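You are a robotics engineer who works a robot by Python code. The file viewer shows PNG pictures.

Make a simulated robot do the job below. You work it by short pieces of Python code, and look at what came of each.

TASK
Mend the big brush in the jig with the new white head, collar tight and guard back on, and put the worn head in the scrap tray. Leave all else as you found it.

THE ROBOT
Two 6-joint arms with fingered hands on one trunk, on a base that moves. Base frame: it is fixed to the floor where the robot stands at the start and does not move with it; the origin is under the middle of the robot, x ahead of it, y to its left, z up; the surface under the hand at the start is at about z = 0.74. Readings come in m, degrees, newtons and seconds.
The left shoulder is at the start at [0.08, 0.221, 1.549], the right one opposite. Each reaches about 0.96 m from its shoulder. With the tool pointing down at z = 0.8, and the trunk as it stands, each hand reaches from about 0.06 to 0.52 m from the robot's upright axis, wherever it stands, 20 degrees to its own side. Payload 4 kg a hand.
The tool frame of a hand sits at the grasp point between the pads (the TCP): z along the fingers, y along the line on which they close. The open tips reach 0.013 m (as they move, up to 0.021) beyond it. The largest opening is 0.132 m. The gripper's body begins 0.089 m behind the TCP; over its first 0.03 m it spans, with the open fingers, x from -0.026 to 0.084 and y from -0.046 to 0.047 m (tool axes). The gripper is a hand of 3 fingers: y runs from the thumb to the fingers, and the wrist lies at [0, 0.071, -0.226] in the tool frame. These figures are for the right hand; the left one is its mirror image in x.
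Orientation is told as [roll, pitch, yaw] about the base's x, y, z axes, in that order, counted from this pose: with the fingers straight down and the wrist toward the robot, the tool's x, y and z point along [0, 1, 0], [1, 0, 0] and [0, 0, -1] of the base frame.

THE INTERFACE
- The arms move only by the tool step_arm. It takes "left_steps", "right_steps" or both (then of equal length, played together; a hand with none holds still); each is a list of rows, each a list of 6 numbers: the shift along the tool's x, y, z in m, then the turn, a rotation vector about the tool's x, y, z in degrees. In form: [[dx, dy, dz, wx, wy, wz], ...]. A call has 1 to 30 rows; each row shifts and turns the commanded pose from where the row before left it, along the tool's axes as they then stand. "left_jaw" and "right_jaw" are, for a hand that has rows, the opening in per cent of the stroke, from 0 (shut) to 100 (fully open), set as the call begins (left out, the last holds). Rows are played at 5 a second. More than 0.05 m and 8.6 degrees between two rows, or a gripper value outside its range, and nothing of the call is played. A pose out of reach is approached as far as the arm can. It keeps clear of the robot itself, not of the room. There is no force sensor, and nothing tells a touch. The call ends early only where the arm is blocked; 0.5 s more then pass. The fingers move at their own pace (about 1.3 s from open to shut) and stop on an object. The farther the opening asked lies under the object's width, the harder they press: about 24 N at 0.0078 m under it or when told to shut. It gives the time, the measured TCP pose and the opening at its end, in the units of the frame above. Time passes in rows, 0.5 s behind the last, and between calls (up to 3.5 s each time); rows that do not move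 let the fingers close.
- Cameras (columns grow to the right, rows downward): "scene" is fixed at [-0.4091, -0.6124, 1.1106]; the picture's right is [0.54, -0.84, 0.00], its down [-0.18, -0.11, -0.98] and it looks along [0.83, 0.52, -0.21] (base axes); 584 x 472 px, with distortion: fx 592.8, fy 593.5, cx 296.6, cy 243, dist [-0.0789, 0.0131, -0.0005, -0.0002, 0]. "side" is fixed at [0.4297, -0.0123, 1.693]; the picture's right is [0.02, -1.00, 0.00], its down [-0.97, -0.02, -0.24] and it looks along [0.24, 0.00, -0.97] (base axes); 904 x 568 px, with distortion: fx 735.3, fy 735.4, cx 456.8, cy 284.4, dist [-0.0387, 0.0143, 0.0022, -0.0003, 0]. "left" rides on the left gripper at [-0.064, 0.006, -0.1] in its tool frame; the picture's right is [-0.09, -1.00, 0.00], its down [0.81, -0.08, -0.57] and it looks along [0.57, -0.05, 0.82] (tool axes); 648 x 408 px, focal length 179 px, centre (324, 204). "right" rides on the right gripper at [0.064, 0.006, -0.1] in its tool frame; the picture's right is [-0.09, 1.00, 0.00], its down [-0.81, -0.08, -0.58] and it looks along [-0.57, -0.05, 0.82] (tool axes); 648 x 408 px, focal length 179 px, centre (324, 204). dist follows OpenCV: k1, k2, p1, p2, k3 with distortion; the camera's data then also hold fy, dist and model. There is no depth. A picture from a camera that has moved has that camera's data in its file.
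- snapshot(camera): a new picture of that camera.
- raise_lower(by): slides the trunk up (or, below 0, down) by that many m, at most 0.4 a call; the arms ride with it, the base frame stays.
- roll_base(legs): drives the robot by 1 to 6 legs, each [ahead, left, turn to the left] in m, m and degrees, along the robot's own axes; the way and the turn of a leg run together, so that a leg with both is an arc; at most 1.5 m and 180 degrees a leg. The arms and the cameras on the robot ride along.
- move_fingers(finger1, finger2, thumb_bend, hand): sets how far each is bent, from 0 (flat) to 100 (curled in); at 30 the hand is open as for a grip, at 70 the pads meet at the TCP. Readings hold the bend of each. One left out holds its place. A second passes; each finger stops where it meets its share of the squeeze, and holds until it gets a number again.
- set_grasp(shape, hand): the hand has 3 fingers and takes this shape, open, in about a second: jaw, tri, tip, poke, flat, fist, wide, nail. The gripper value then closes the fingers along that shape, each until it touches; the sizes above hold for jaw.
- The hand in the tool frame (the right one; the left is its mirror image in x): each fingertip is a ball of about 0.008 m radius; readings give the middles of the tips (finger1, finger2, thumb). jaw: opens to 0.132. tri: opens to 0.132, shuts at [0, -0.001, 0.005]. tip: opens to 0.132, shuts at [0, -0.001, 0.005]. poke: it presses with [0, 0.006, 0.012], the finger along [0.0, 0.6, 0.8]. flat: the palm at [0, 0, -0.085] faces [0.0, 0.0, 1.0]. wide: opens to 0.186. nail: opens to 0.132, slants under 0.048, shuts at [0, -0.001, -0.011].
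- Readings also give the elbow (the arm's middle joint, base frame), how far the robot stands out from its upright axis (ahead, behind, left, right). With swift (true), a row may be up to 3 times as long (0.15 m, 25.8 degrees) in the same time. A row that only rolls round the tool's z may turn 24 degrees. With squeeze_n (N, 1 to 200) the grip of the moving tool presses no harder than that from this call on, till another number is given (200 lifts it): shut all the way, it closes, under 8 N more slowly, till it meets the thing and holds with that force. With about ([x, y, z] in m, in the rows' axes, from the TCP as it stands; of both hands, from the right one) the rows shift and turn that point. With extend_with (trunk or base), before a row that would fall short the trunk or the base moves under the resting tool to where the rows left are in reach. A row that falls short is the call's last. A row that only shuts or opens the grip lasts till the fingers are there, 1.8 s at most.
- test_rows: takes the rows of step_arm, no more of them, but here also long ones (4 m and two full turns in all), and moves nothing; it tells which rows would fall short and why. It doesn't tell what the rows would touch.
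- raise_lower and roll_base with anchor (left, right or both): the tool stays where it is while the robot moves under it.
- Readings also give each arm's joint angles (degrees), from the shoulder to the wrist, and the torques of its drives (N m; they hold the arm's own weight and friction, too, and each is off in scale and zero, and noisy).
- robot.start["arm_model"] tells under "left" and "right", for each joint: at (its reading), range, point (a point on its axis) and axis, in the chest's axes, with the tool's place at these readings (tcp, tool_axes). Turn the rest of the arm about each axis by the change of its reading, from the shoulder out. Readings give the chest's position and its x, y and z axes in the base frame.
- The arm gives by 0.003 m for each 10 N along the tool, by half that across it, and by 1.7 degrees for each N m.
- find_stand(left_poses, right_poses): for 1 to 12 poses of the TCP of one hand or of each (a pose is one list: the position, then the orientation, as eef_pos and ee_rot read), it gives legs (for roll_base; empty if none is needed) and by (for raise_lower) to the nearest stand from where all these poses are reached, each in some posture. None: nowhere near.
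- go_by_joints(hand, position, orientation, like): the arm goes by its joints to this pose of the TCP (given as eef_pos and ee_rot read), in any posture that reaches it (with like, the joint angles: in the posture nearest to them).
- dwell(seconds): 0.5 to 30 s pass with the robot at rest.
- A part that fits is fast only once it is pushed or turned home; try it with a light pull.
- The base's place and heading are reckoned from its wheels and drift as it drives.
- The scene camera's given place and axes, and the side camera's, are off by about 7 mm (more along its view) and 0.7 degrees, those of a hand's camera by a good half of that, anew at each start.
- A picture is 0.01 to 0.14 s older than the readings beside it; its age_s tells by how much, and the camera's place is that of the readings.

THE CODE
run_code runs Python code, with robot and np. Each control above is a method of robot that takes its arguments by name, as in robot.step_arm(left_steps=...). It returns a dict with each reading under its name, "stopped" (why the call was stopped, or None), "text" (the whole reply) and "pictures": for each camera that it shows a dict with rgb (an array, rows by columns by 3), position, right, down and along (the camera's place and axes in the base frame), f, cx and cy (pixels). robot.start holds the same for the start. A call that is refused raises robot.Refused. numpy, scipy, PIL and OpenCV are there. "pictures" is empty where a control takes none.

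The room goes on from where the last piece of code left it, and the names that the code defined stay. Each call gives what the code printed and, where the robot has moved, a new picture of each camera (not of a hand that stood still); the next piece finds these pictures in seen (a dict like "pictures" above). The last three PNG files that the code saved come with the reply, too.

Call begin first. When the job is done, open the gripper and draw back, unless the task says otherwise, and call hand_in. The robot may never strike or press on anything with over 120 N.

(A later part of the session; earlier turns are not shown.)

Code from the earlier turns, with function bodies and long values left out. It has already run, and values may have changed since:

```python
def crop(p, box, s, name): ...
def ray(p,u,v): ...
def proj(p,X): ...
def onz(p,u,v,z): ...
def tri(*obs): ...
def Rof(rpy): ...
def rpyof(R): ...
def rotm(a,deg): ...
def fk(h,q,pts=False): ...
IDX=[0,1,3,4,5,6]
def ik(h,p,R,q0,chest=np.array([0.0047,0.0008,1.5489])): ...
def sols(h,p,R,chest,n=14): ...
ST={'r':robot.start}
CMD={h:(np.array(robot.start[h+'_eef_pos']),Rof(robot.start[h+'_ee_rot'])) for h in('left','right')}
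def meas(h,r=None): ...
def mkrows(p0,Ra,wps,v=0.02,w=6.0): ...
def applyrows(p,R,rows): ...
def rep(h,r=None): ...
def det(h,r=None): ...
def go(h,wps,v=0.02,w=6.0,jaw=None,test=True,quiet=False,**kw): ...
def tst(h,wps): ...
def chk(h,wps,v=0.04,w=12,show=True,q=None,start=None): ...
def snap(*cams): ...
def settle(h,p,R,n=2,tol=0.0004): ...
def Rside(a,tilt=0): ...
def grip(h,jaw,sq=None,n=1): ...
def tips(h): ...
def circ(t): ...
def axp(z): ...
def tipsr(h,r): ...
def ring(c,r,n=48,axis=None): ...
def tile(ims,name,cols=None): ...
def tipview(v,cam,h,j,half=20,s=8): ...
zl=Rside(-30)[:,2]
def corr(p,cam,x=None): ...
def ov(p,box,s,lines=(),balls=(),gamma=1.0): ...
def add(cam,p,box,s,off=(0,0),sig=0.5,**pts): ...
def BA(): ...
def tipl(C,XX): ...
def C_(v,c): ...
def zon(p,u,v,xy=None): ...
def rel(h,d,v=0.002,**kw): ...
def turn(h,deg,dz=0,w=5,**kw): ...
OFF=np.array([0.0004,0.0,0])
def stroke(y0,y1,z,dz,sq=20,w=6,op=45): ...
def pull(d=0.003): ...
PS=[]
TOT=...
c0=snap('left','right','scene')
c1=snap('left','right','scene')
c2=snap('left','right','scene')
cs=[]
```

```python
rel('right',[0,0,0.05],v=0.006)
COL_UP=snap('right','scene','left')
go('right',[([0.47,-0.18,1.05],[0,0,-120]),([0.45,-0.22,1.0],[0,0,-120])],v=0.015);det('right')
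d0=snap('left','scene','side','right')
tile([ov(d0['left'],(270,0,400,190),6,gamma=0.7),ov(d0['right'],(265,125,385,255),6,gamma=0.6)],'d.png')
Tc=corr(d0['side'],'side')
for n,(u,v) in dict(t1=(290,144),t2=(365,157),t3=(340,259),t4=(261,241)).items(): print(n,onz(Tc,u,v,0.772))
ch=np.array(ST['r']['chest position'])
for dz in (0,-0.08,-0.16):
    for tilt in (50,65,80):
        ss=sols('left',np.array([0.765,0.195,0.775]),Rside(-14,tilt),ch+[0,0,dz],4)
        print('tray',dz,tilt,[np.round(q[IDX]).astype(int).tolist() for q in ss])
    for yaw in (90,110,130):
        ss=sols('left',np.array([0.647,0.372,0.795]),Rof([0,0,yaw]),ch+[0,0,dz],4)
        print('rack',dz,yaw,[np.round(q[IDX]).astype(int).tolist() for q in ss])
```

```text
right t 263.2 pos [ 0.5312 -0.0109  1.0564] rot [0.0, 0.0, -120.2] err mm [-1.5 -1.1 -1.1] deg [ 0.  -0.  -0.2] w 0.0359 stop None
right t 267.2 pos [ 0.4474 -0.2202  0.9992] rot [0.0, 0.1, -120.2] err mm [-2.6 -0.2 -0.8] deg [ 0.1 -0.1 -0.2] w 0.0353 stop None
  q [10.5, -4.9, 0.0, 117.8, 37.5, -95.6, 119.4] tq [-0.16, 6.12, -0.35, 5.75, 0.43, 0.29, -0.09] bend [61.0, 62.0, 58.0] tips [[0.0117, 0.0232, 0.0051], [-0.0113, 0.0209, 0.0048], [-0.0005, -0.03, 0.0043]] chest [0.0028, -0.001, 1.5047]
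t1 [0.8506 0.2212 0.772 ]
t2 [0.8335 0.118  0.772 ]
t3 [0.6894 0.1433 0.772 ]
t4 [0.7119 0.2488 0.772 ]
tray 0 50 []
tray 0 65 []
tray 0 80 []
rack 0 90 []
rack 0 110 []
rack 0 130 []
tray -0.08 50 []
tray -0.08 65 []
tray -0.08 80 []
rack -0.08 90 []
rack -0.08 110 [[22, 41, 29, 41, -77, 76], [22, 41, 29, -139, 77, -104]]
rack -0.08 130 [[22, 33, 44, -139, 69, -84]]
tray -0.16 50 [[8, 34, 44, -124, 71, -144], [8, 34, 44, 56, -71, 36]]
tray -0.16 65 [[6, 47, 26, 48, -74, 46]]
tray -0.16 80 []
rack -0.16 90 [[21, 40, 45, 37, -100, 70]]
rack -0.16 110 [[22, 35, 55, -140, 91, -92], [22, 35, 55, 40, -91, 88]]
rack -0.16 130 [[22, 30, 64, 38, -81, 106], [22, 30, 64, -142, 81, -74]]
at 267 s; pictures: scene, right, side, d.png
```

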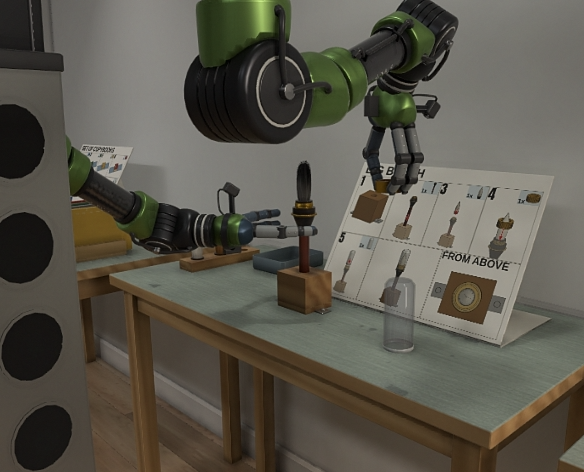

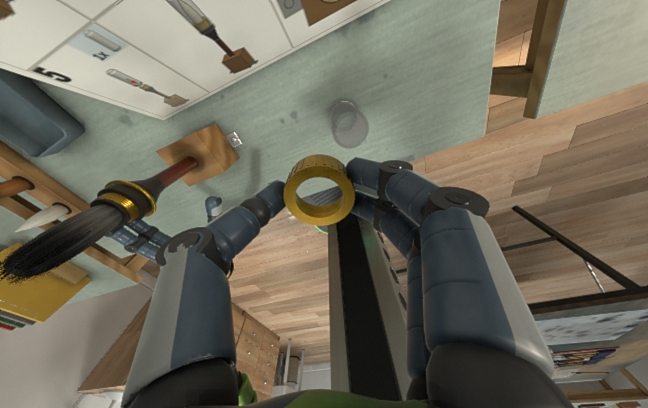

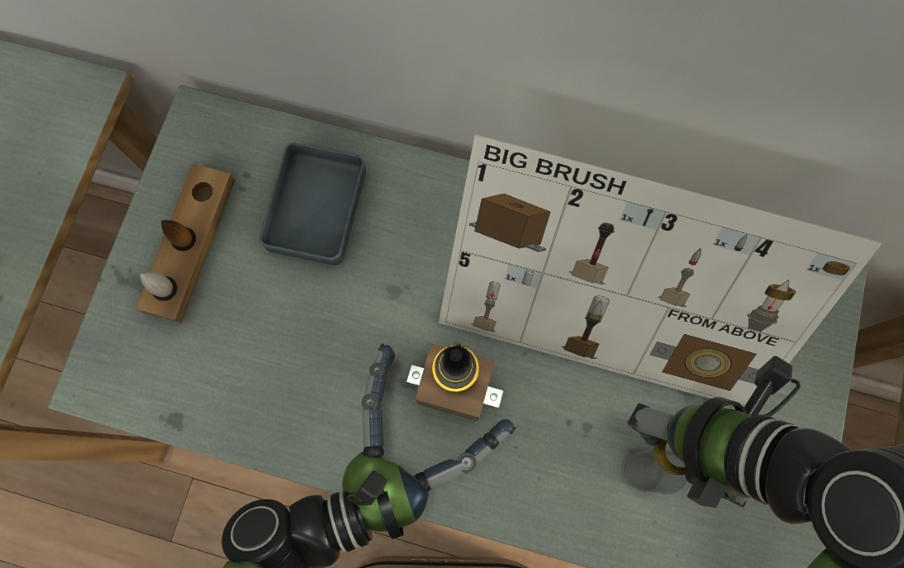

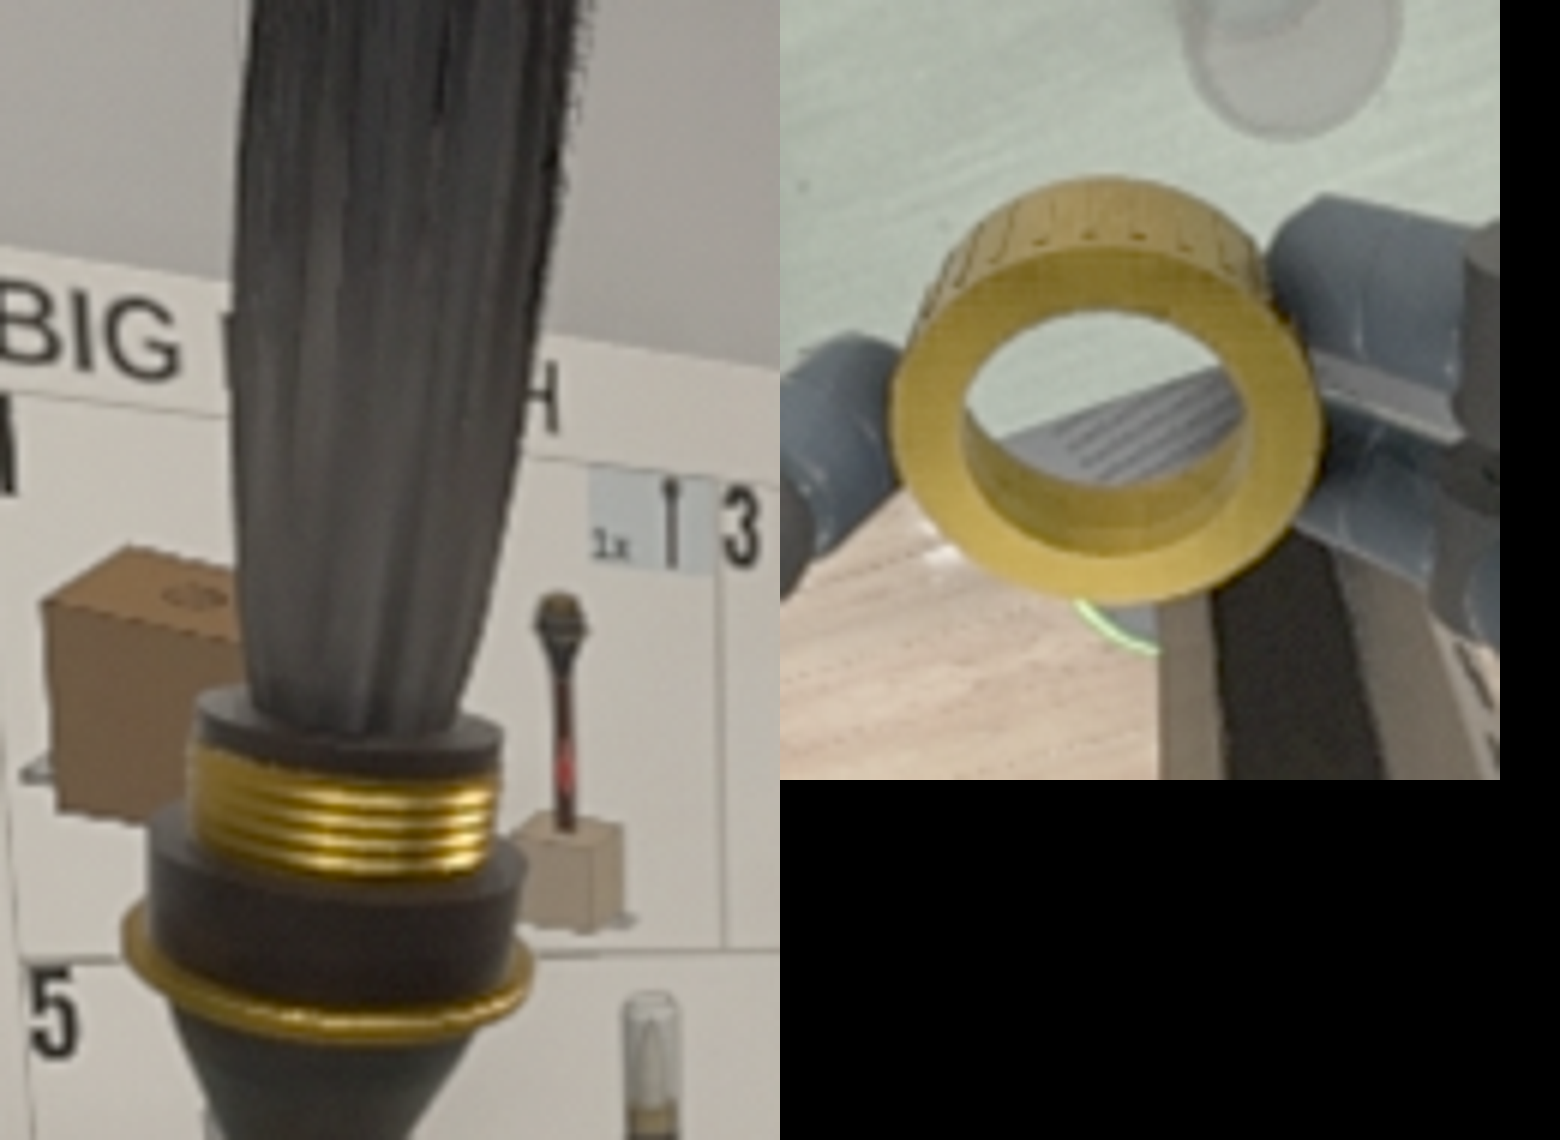

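```python
wp=[([0.45,-0.26,1.12],[0,-20,-120])]
chk('right',wp); go('right',wp,v=0.015)
LOFF=np.array([0.0018,0.0005,0])
go('left',[(axp(0.978)-0.028*zl+LOFF,Rside(-30)),(axp(0.978)-0.005*zl+LOFF,Rside(-30))],v=0.008,jaw=50);det('left')
print('axis in tool',meas('left')[1].T@(axp(0.978)-meas('left')[0]))
e0=snap('left','side','scene')
tile([ov(e0['left'],(230,60,420,290),4,gamma=0.7),ov(e0['side'],(380,300,540,460),5.5,gamma=0.7)],'e.png')
```

```text
[ 0.45 -0.23  1.03] [   0.   -5. -120.] [   8.   -1.  120.   33. -102.  123.] 0.0
[ 0.45 -0.24  1.06] [   0.  -10. -120.] [   7.    3.  122.   29. -109.  126.] 0.0
[ 0.45 -0.25  1.09] [   0.  -15. -120.] [   6.    6.  124.   25. -115.  128.] 4.8
[ 0.45 -0.26  1.12] [   0.  -20. -120.] [   4.    6.  127.   20. -115.  128.] 28.9
right t 269.0 pos [ 0.4472 -0.248   1.0828] rot [0.1, -13.8, -120.3] err mm [ -2.8  12.  -37.2] deg [ 5.3 -3.2 -0.3] w 0.0353 stop None
left t 272.2 pos [ 0.5252 -0.0079  0.9782] rot [-89.7, 0.1, 60.0] err mm [-3.6 -0.6  0.2] deg [ 0.1  0.3 -0. ] w 0.0658 stop None
  q [-10.9, -8.9, 0.0, 79.7, 101.1, -61.0, -22.0] tq [1.14, 7.11, 0.91, 7.97, 0.95, -0.35, -0.19] bend [50.0, 50.0, 50.0] tips [[-0.0118, 0.0413, 0.0053], [0.0119, 0.041, 0.0041], [-0.0004, -0.0417, 0.0037]] chest [0.0028, 0.0003, 1.5046]
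axis in tool [0.0002 0.001  0.0065]
at 272 s; pictures: scene, right, left, side, e.png
```

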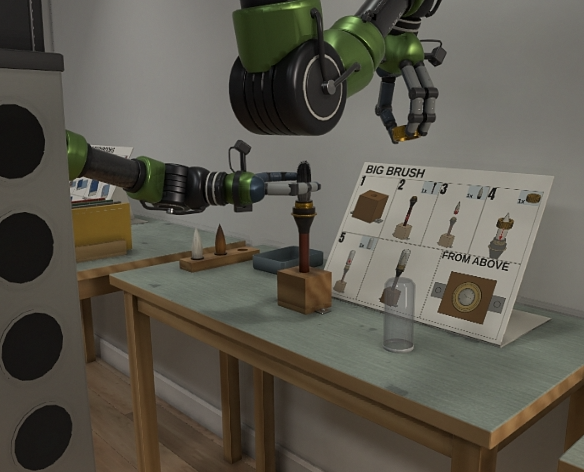

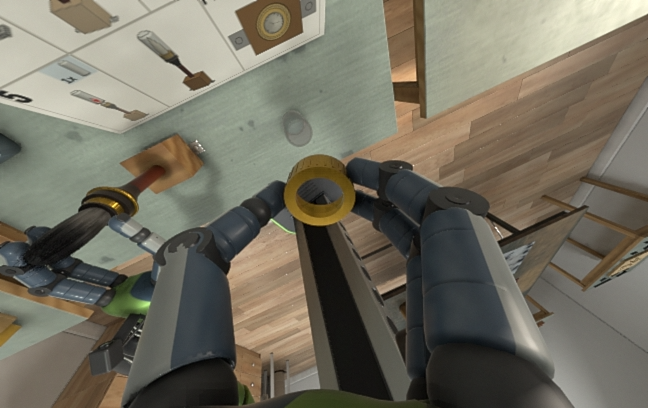

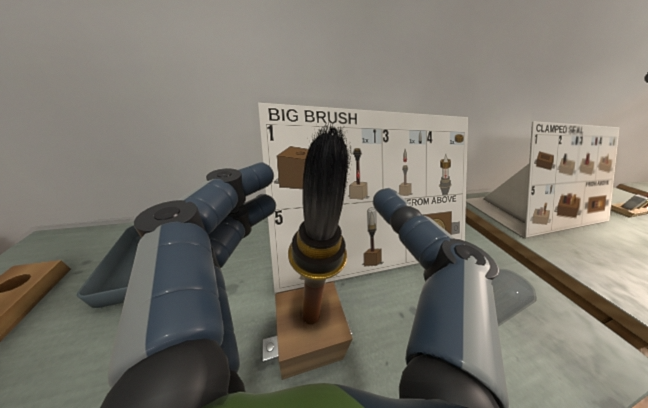

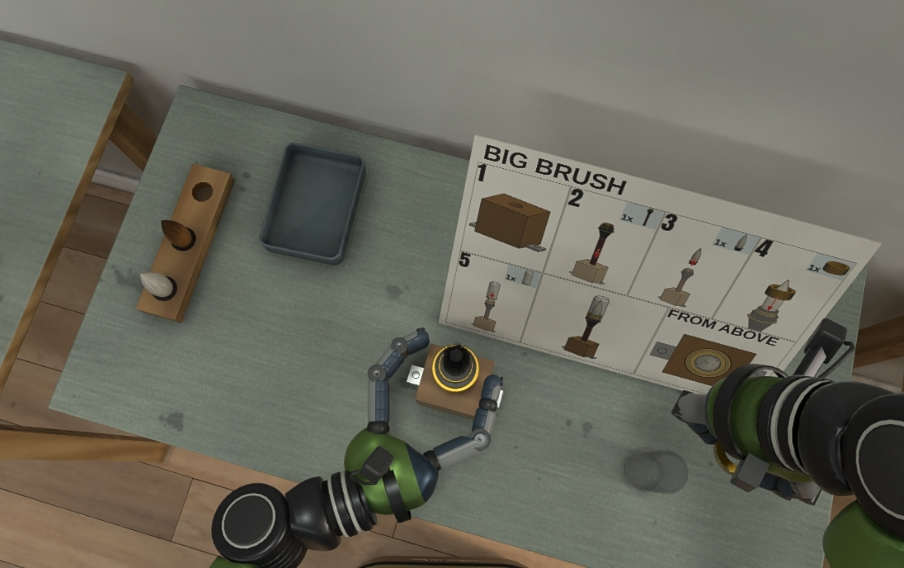

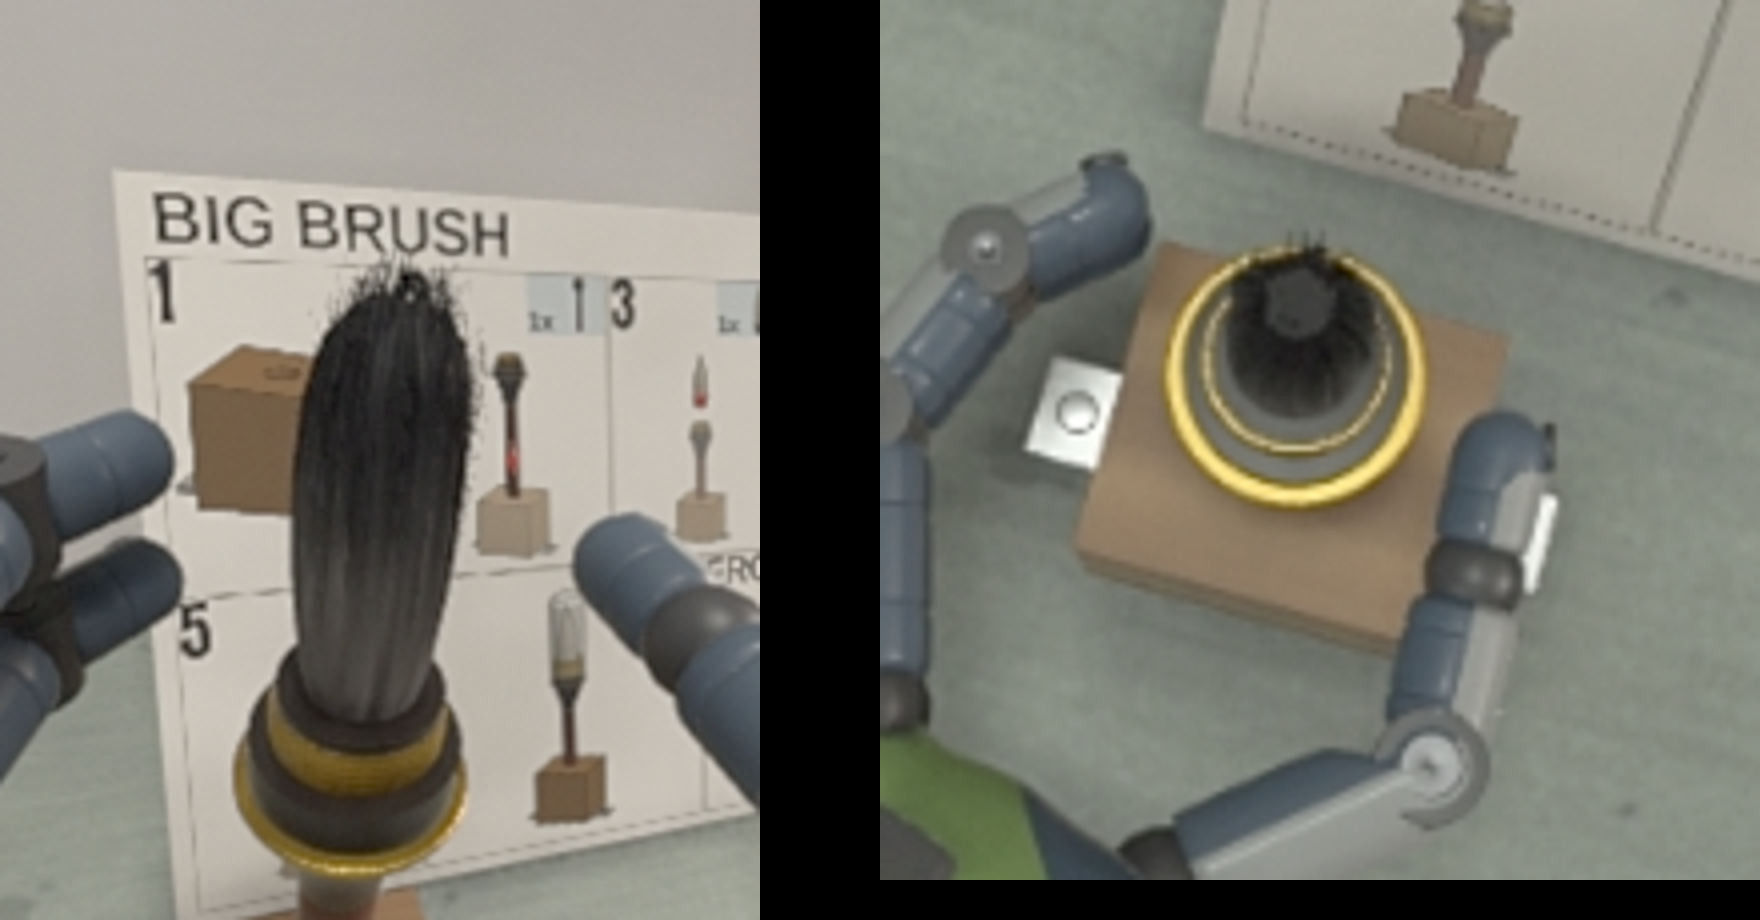

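```python
pm,Rm=meas('right');CMD['right']=(pm+[0.0025,0,0],Rm)
RP=rotm([0,1,0],-20)@Rof([0,0,-120])
wp=[([0.46,-0.25,1.07],[0,0,-120]),([0.46,-0.26,1.13],RP)]
chk('right',wp); go('right',wp,v=0.015)
rel('left',0.003*zl,v=0.001);print('axis in tool',meas('left')[1].T@(axp(0.978)-meas('left')[0]))
grip('left',0,3,n=7);det('left')
grip('left',0,10,n=2);rep('left');det('left')
e1=snap('left','side','scene')
rel('left',[0,0,0.008],v=0.0015);det('left')
e2=snap('left','side','scene')
tile([ov(e['left'],(230,90,420,310),4,gamma=0.7) for e in(e1,e2)],'e.png')
```

```text
[ 0.455 -0.249  1.076] [  -0.   -7. -120.] [  10.    4.  123.   33. -111.  126.] 0.0
[ 0.46 -0.25  1.07] [   0.    0. -120.] [  15.    2.  122.   40. -107.  124.] 0.0
[ 0.46  -0.255  1.1  ] [   9.    5. -120.] [  17.   -1.  130.   43. -104.  120.] 0.0
[ 0.46 -0.26  1.13] [  17.   10. -118.] [ 20.  -4. 136.  47. -99. 115.] 0.0
right t 274.3 pos [ 0.4564 -0.2597  1.1293] rot [17.3, 9.6, -118.9] err mm [-3.6  0.3 -0.7] deg [-0.1  0.3 -0.4] w 0.0349 stop None
left t 275.1 pos [ 0.5279 -0.0102  0.9784] rot [-89.7, 0.1, 60.0] err mm [-3.5 -1.4  0.4] deg [ 0.1  0.3 -0. ] w 0.0658 stop None
axis in tool [0.0004 0.0016 0.003 ]
  q [-11.1, -8.5, 0.0, 79.2, 101.3, -60.8, -22.1] tq [1.73, 7.42, 0.97, 7.14, 1.05, -0.18, -0.16] bend [62.0, 62.0, 65.0] tips [[-0.0113, 0.0217, 0.0046], [0.0116, 0.0218, 0.0059], [-0.0008, -0.0179, 0.0044]] chest [0.0017, -0.0004, 1.5055]
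left t 279.4 pos [ 0.5284 -0.0102  0.9786] rot [-89.9, 0.0, 59.9] err mm [-3.  -1.4  0.6] deg [ 0.1  0.1 -0.1] w 0.0215 stop None
  q [-11.1, -8.4, 0.0, 79.2, 101.2, -60.9, -22.0] tq [1.89, 6.75, 0.9, 7.95, 1.02, -0.17, -0.19] bend [63.0, 63.0, 65.0] tips [[-0.0119, 0.0202, 0.004], [0.0117, 0.0206, 0.0049], [-0.0008, -0.0179, 0.0044]] chest [0.0016, -0.0005, 1.5055]
left t 281.1 pos [ 0.5284 -0.0102  0.9853] rot [-89.9, 0.1, 59.9] err mm [-3.  -1.4 -0.7] deg [-0.   0.1 -0.1] w 0.0217 stop None
  q [-11.0, -8.9, 0.0, 81.0, 100.5, -60.7, -20.5] tq [0.76, 7.54, 0.95, 8.92, 1.36, -0.12, -0.32] bend [63.0, 63.0, 65.0] tips [[-0.0119, 0.0202, 0.004], [0.0117, 0.0206, 0.0049], [-0.0008, -0.0179, 0.0044]] chest [0.0017, -0.0005, 1.5055]
at 281 s; pictures: scene, right, left, side, e.png
```

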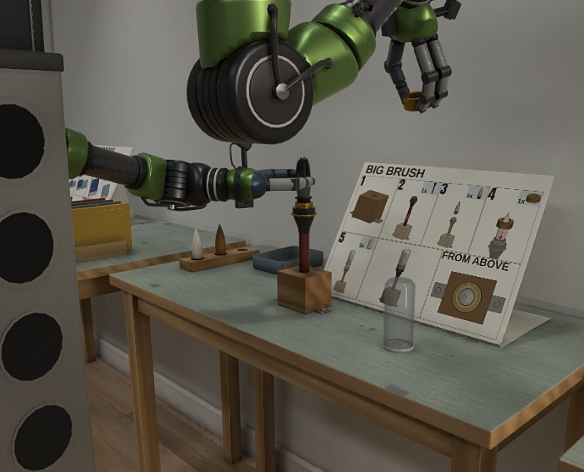

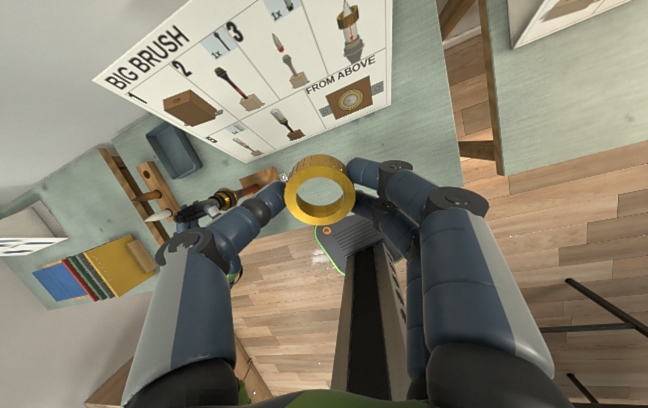

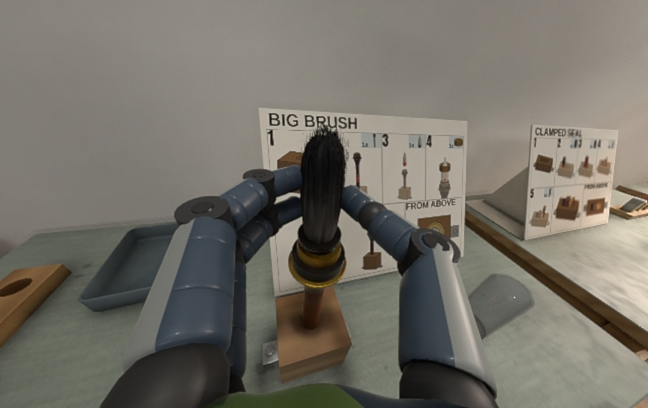

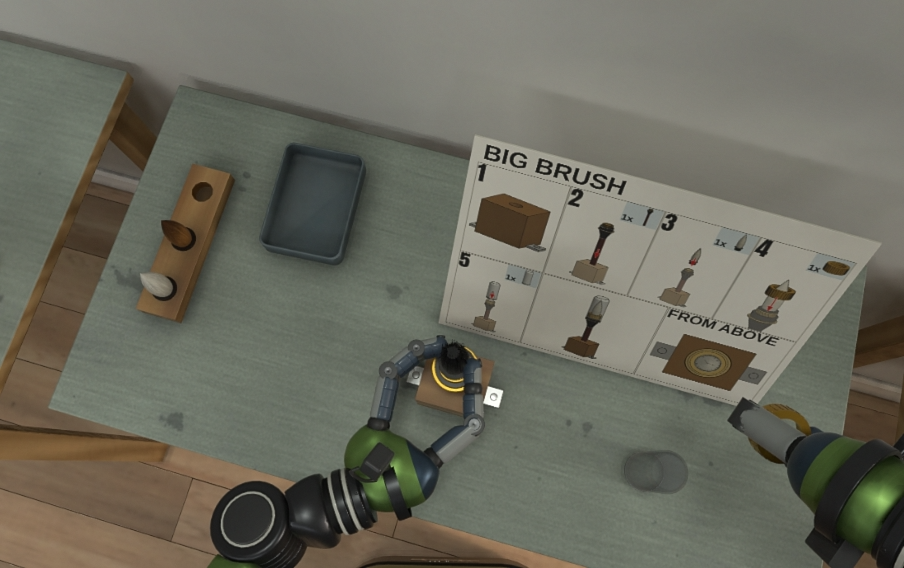

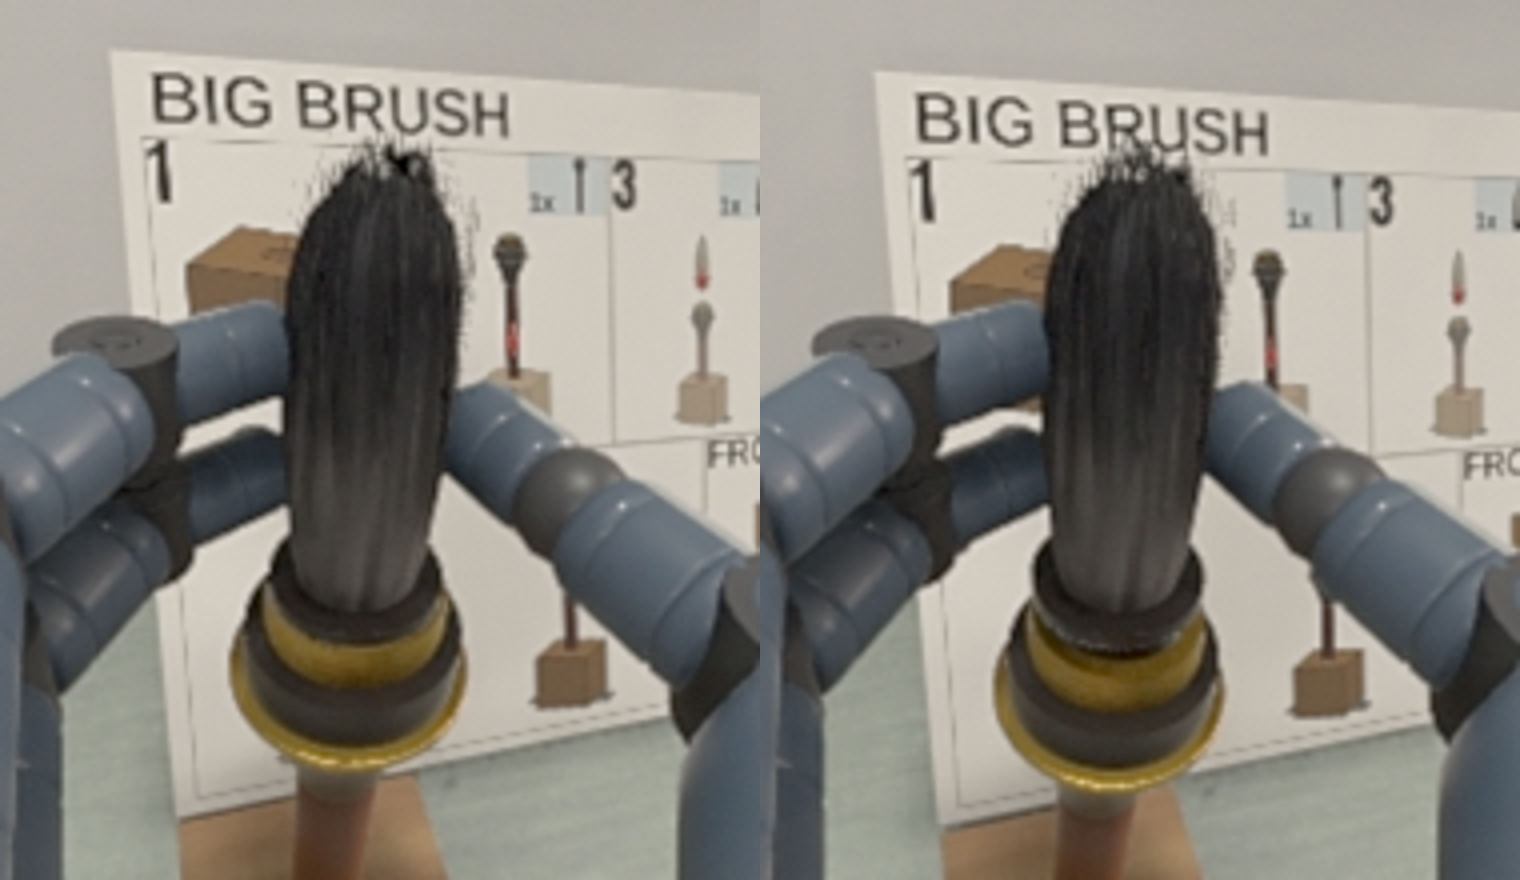

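```python
rel('left',[0,0,0.012],v=0.002);e3=snap('left','scene')
rel('left',[0,0,0.025],v=0.004);det('left')
e4=snap('left','scene','side')
go('left',[(CMD['left'][0]+[-0.01,0.09,0.0],Rside(-20))],v=0.012)
e5=snap('left','scene','side')
tile([ov(e3['scene'],(280,135,330,225),9,gamma=0.6),ov(e4['scene'],(280,135,330,225),9,gamma=0.6),ov(e5['side'],(425,335,487,405),11,gamma=0.6)],'e.png')
tile([ov(e4['left'],(260,190,390,330),6,gamma=0.6),ov(e5['left'],(330,170,480,320),6,gamma=0.6)],'f.png')
```

```text
left t 282.9 pos [ 0.5284 -0.0091  0.9976] rot [-89.9, 0.0, 59.9] err mm [-3.  -0.3 -0.4] deg [ 0.1  0.1 -0.1] w 0.0217 stop None
left t 284.9 pos [ 0.5299 -0.009   1.0228] rot [-89.9, 0.0, 59.9] err mm [-1.5 -0.2 -0.2] deg [ 0.1  0.1 -0.1] w 0.0215 stop None
  q [-10.9, -11.1, 0.0, 89.7, 96.7, -59.8, -13.1] tq [0.5, 7.58, 0.87, 7.84, 1.16, -0.2, -0.28] bend [63.0, 63.0, 65.0] tips [[-0.0119, 0.0202, 0.004], [0.0117, 0.0206, 0.0049], [-0.0004, -0.018, 0.0043]] chest [0.0018, -0.0003, 1.5055]
left t 287.1 pos [0.5196 0.0805 1.0225] rot [-90.0, -0.4, 69.9] err mm [-1.8 -0.7 -0.5] deg [ 0.4 -0.1 -0.1] w 0.0212 stop None
at 287 s; pictures: scene, left, side, f.png
```

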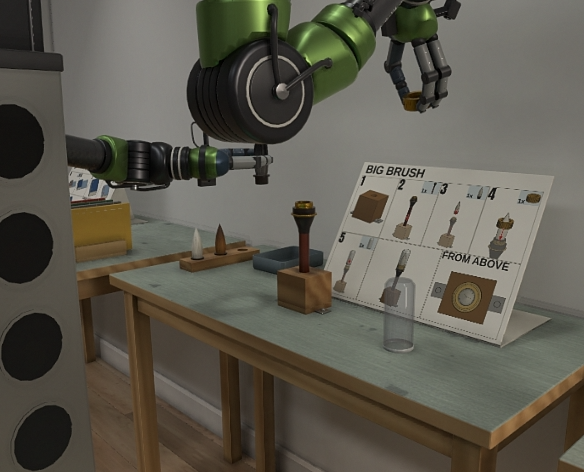

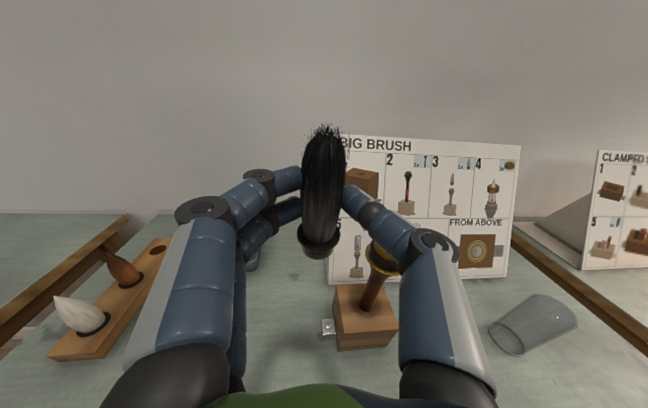

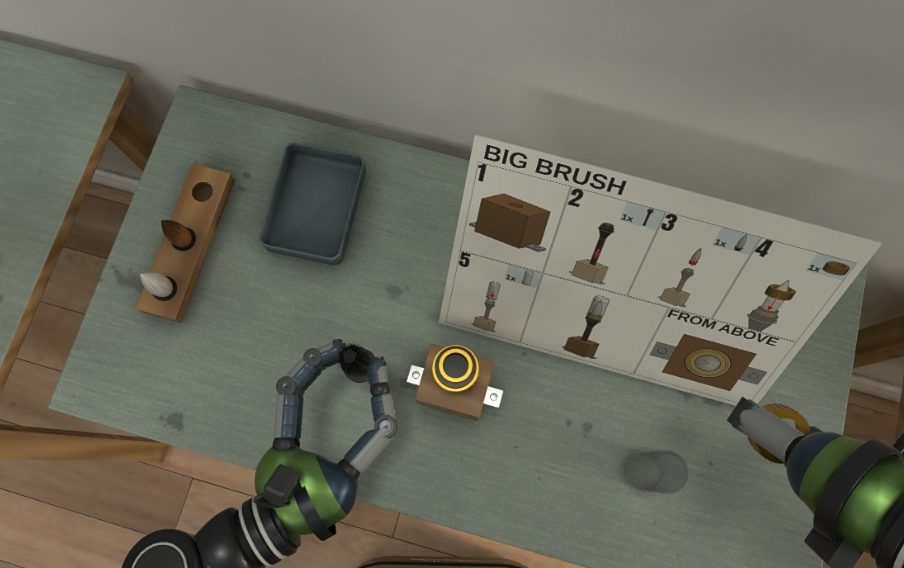

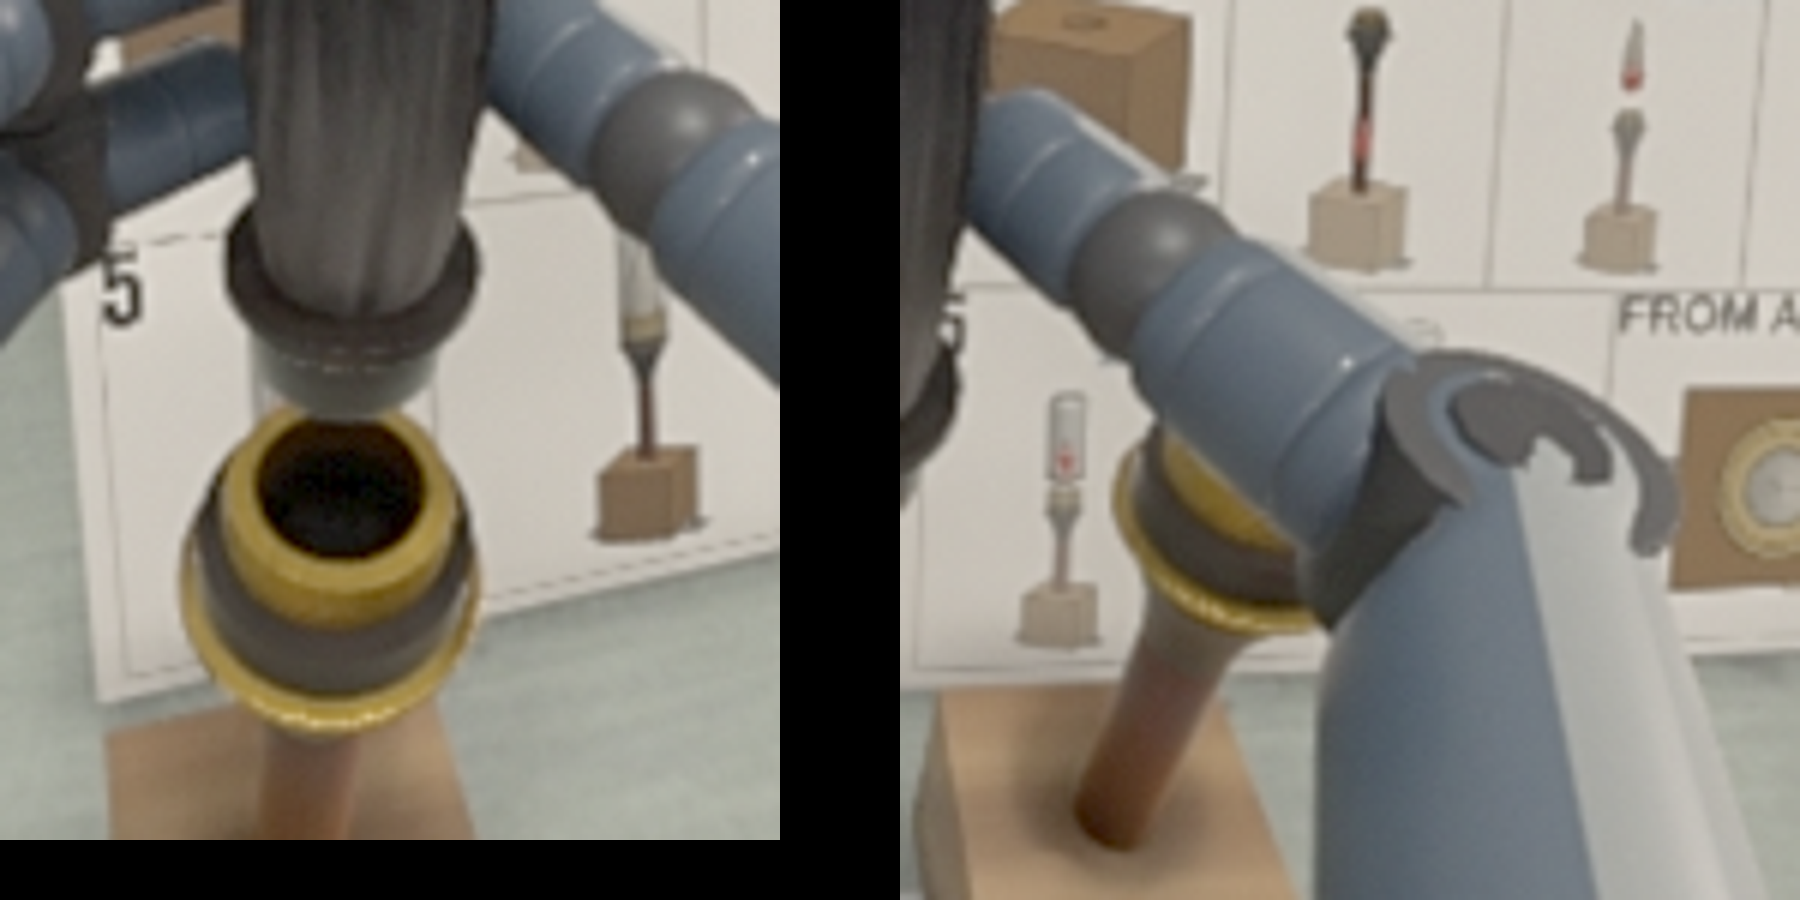

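```python
tile([ov(e3['scene'],(280,135,330,225),9,gamma=0.6),ov(e4['scene'],(280,135,330,225),9,gamma=0.6),ov(e5['side'],(425,335,487,405),11,gamma=0.6)],'g1.png')
ch=np.array(ST['r']['chest position'])
TP=np.array([0.765,0.186])
for dz in (-0.16,-0.20,-0.24):
    for tilt in (65,75,82):
        q,e=ik('left',np.array([*TP,0.77]),Rside(-12,tilt),[6,47,0,40,48,-74,46],ch+[0,0,dz])
        print(dz,tilt,np.round(q[IDX]),round(e*1000,1),np.round(fk('left',q,True)[2][[3,5]]+ch+[0,0,dz],2).tolist())
wp=[([0.62,0.18,1.04],Rside(-12,35))]
chk('left',wp)
```

```text
-0.16 65 [  5.  46.  26.  49. -71.  47.] 0.0 [[0.37, 0.25, 1.11], [0.69, 0.28, 0.97]]
-0.16 75 [  4.  55.  12.  45. -70.  51.] 13.5 [[0.4, 0.24, 1.16], [0.7, 0.26, 0.99]]
-0.16 82 [  3.  56.  12.  42. -72.  57.] 27.4 [[0.41, 0.24, 1.17], [0.71, 0.26, 1.0]]
-0.2 65 [  5.  41.  43.  46. -79.  56.] 0.0 [[0.35, 0.24, 1.05], [0.69, 0.28, 0.97]]
-0.2 75 [  4.  58.  12.  44. -75.  54.] 0.0 [[0.41, 0.24, 1.14], [0.72, 0.27, 0.99]]
-0.2 82 [  3.  59.  12.  41. -77.  60.] 14.6 [[0.42, 0.24, 1.14], [0.73, 0.26, 1.0]]
-0.24 65 [  5.  40.  52.  46. -84.  62.] 0.0 [[0.34, 0.24, 1.0], [0.69, 0.28, 0.97]]
-0.24 75 [  4.  49.  37.  42. -86.  65.] 0.0 [[0.39, 0.24, 1.05], [0.72, 0.27, 0.99]]
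-0.24 82 [  4.  62.  12.  41. -81.  62.] 3.5 [[0.43, 0.24, 1.12], [0.74, 0.26, 0.99]]
[0.546 0.106 1.027] [-81.   0.  72.] [  5. -15.  99.  86. -63.   3.] 0.0
[0.571 0.131 1.031] [-72.   1.  74.] [  7. -11. 102.  75. -66.  19.] 0.0
[0.595 0.155 1.036] [-64.   0.  76.] [  9.  -6. 103.  66. -70.  34.] 0.0
[0.62 0.18 1.04] [-55.  -0.  78.] [ 10.   0. 102.  59. -76.  46.] 0.0
at 287 s; pictures: none, as the robot has not moved
```

```python
go('left',[([0.64,0.19,1.06],Rside(-12,40))],v=0.015)
wpr=[([0.44,-0.36,1.13],rotm([0,1,0],-25)@Rof([0,0,-120]))]
chk('right',wpr);go('right',wpr,v=0.015)
def trunk(by,**kw):
    z0={h:meas(h)[0].copy() for h in CMD}
    r=robot.raise_lower(by=by,**kw);ST['r']=r
    for h in CMD:
        if kw.get('anchor') not in (h,'both'): CMD[h]=(CMD[h][0]+[0,0,by],CMD[h][1])
        rep(h)
    print(r['chest position'],r['trunk travel left (down, up)'],r['stopped'])
trunk(-0.12)
tile([ov(e3['scene'],(280,135,330,225),8,gamma=0.6),ov(e4['scene'],(280,135,330,225),8,gamma=0.6),ov(e5['side'],(425,335,487,405),9,gamma=0.6)],'g2.png')
```

```text
left t 290.2 pos [0.6374 0.189  1.0601] rot [-49.8, 0.1, 78.1] err mm [-2.6 -1.   0.1] deg [-0.1  0.2  0.1] w 0.0212 stop None
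[ 0.453 -0.293  1.13 ] [  19.   11. -118.] [  27.   -5.  136.   51. -101.  110.] 0.0
[ 0.447 -0.327  1.13 ] [  20.   11. -118.] [  34.   -4.  135.   55. -104.  106.] 0.0
[ 0.44 -0.36  1.13] [  22.   12. -118.] [  40.   -3.  133.   59. -106.  101.] 0.0
right t 292.2 pos [ 0.4375 -0.3599  1.1286] rot [22.1, 12.1, -117.8] err mm [-2.5  0.1 -1.4] deg [-0.1 -0.  -0.2] w 0.0343 stop None
left t 294.1 pos [0.6373 0.1895 0.9403] rot [-50.0, 0.0, 78.0] err mm [-2.7 -0.5  0.3] deg [-0.  0. -0.] w 0.0218 stop None
right t 294.1 pos [ 0.4381 -0.3594  1.0093] rot [22.0, 12.0, -117.8] err mm [-1.9  0.6 -0.7] deg [-0.2  0.1 -0.2] w 0.0343 stop None
[0.003, -0.0016, 1.381] [-0.635, 0.205] None
at 294 s; pictures: scene, right, left, side, g2.png
```

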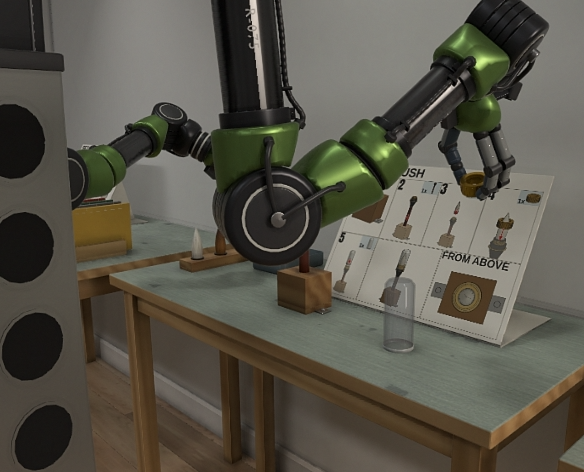

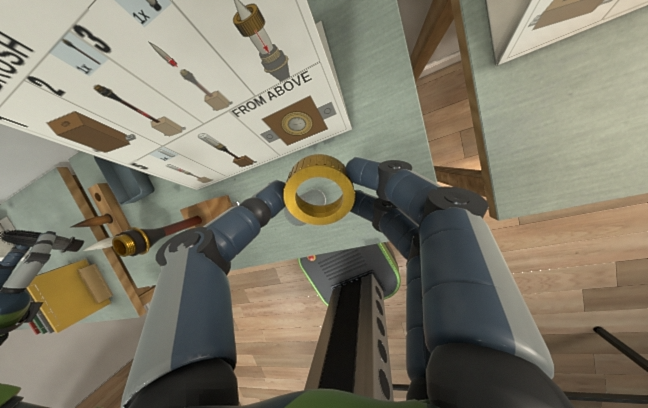

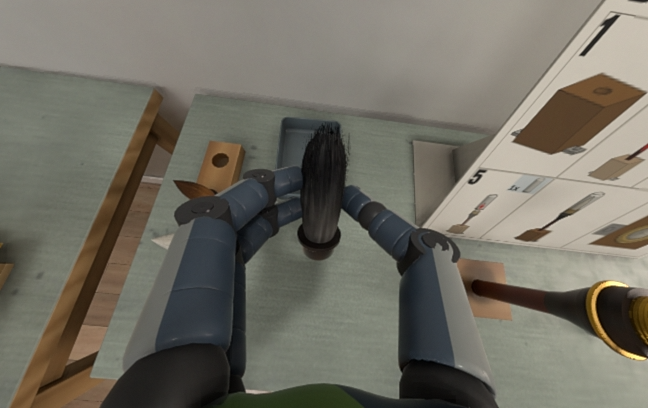

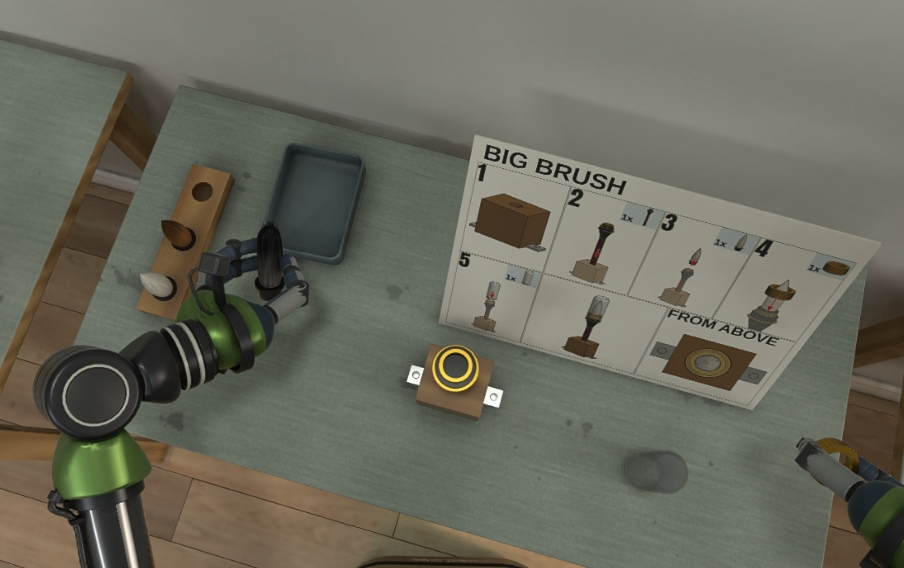

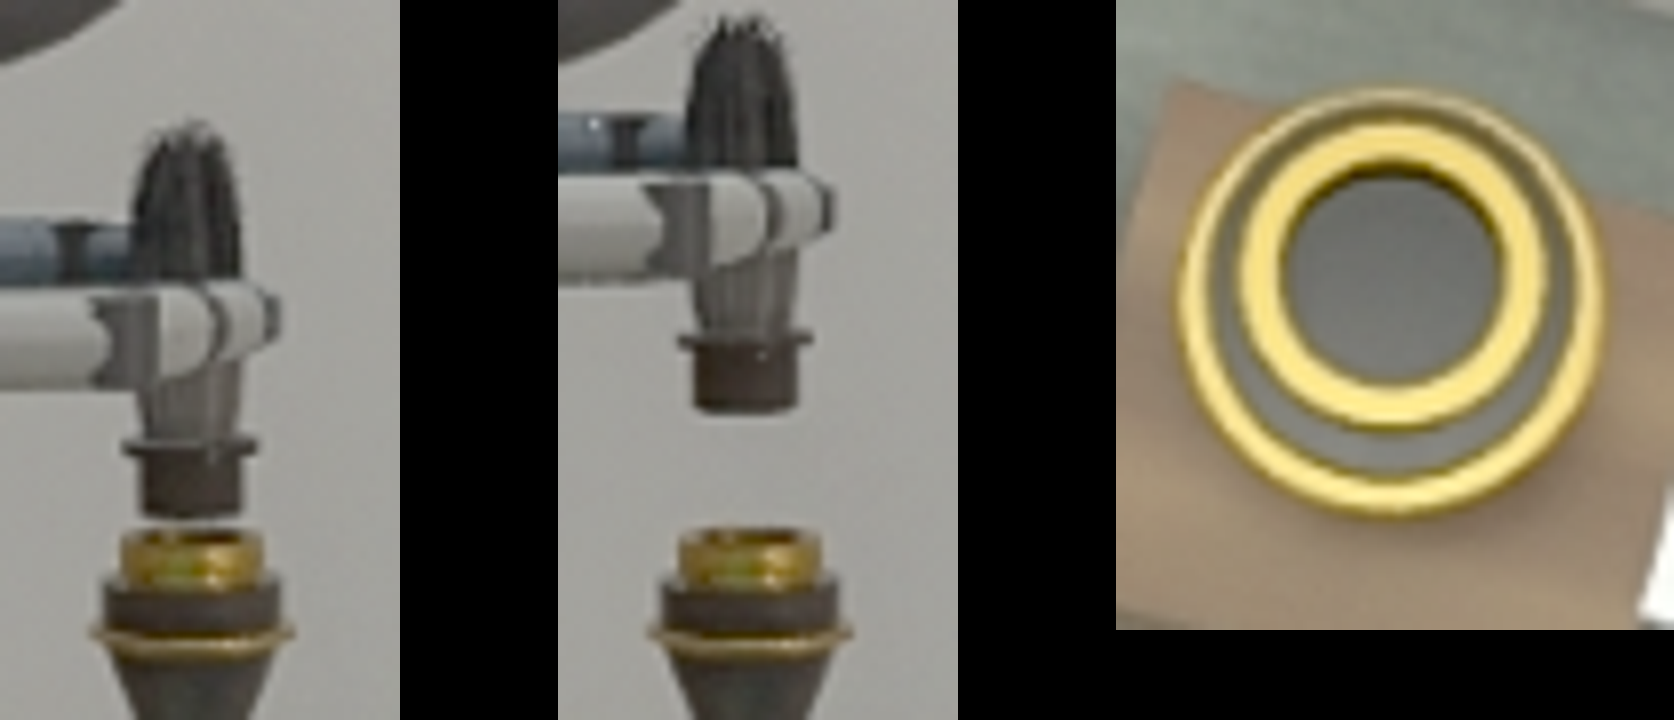

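```python
TP=np.array([0.770,0.184])
wp=[([0.74,0.19,0.96],Rside(-12,60))]
chk('left',wp);go('left',wp,v=0.015)
trunk(-0.11)
wp=[([TP[0],TP[1],0.815],Rside(-12,72))]
chk('left',wp+[([TP[0],TP[1],0.772],Rside(-12,72))]);go('left',wp,v=0.01)
f0=snap('left','side','scene')
tile([ov(f0['left'],(220,70,430,290),4,gamma=0.7),ov(f0['side'],(220,120,400,300),5,gamma=0.7)],'h1.png')
```

```text
[0.673 0.19  0.947] [-43.  -0.  78.] [  9.  14.  96.  52. -87.  61.] 0.0
[0.707 0.19  0.953] [-37.  -0.  78.] [  8.  23.  87.  49. -91.  66.] 0.0
[0.74 0.19 0.96] [-30.  -0.  78.] [  6.  32.  76.  47. -93.  70.] 0.0
left t 296.1 pos [0.7373 0.189  0.9602] rot [-29.8, 0.0, 77.8] err mm [-2.7 -1.   0.2] deg [ 0.   0.2 -0.2] w 0.0218 stop None
left t 298.2 pos [0.7365 0.1899 0.8512] rot [-30.1, -0.1, 77.7] err mm [-3.5 -0.1  1.2] deg [ 0.1 -0.1 -0.3] w 0.0218 stop None
right t 298.2 pos [ 0.4366 -0.3606  0.9004] rot [22.0, 12.1, -117.8] err mm [-3.4 -0.6  0.4] deg [-0.1  0.  -0.2] w 0.0343 stop None
[0.002, -0.0007, 1.2716] [-0.525, 0.315] None
[0.755 0.187 0.832] [-24.  -0.  78.] [  5.  38.  64.  45. -93.  70.] 0.0
[0.77  0.184 0.815] [-18.  -0.  78.] [  4.  46.  48.  43. -91.  69.] 0.0
[0.77  0.184 0.794] [-18.  -0.  78.] [  4.  46.  44.  43. -88.  67.] 0.0
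[0.77  0.184 0.772] [-18.  -0.  78.] [  4.  47.  39.  43. -85.  63.] 0.0
left t 299.6 pos [0.767  0.184  0.8147] rot [-17.9, 0.0, 77.6] err mm [-3.   0.  -0.3] deg [ 0.   0.1 -0.4] w 0.0225 stop None
at 300 s; pictures: scene, right, left, side, h1.png
```

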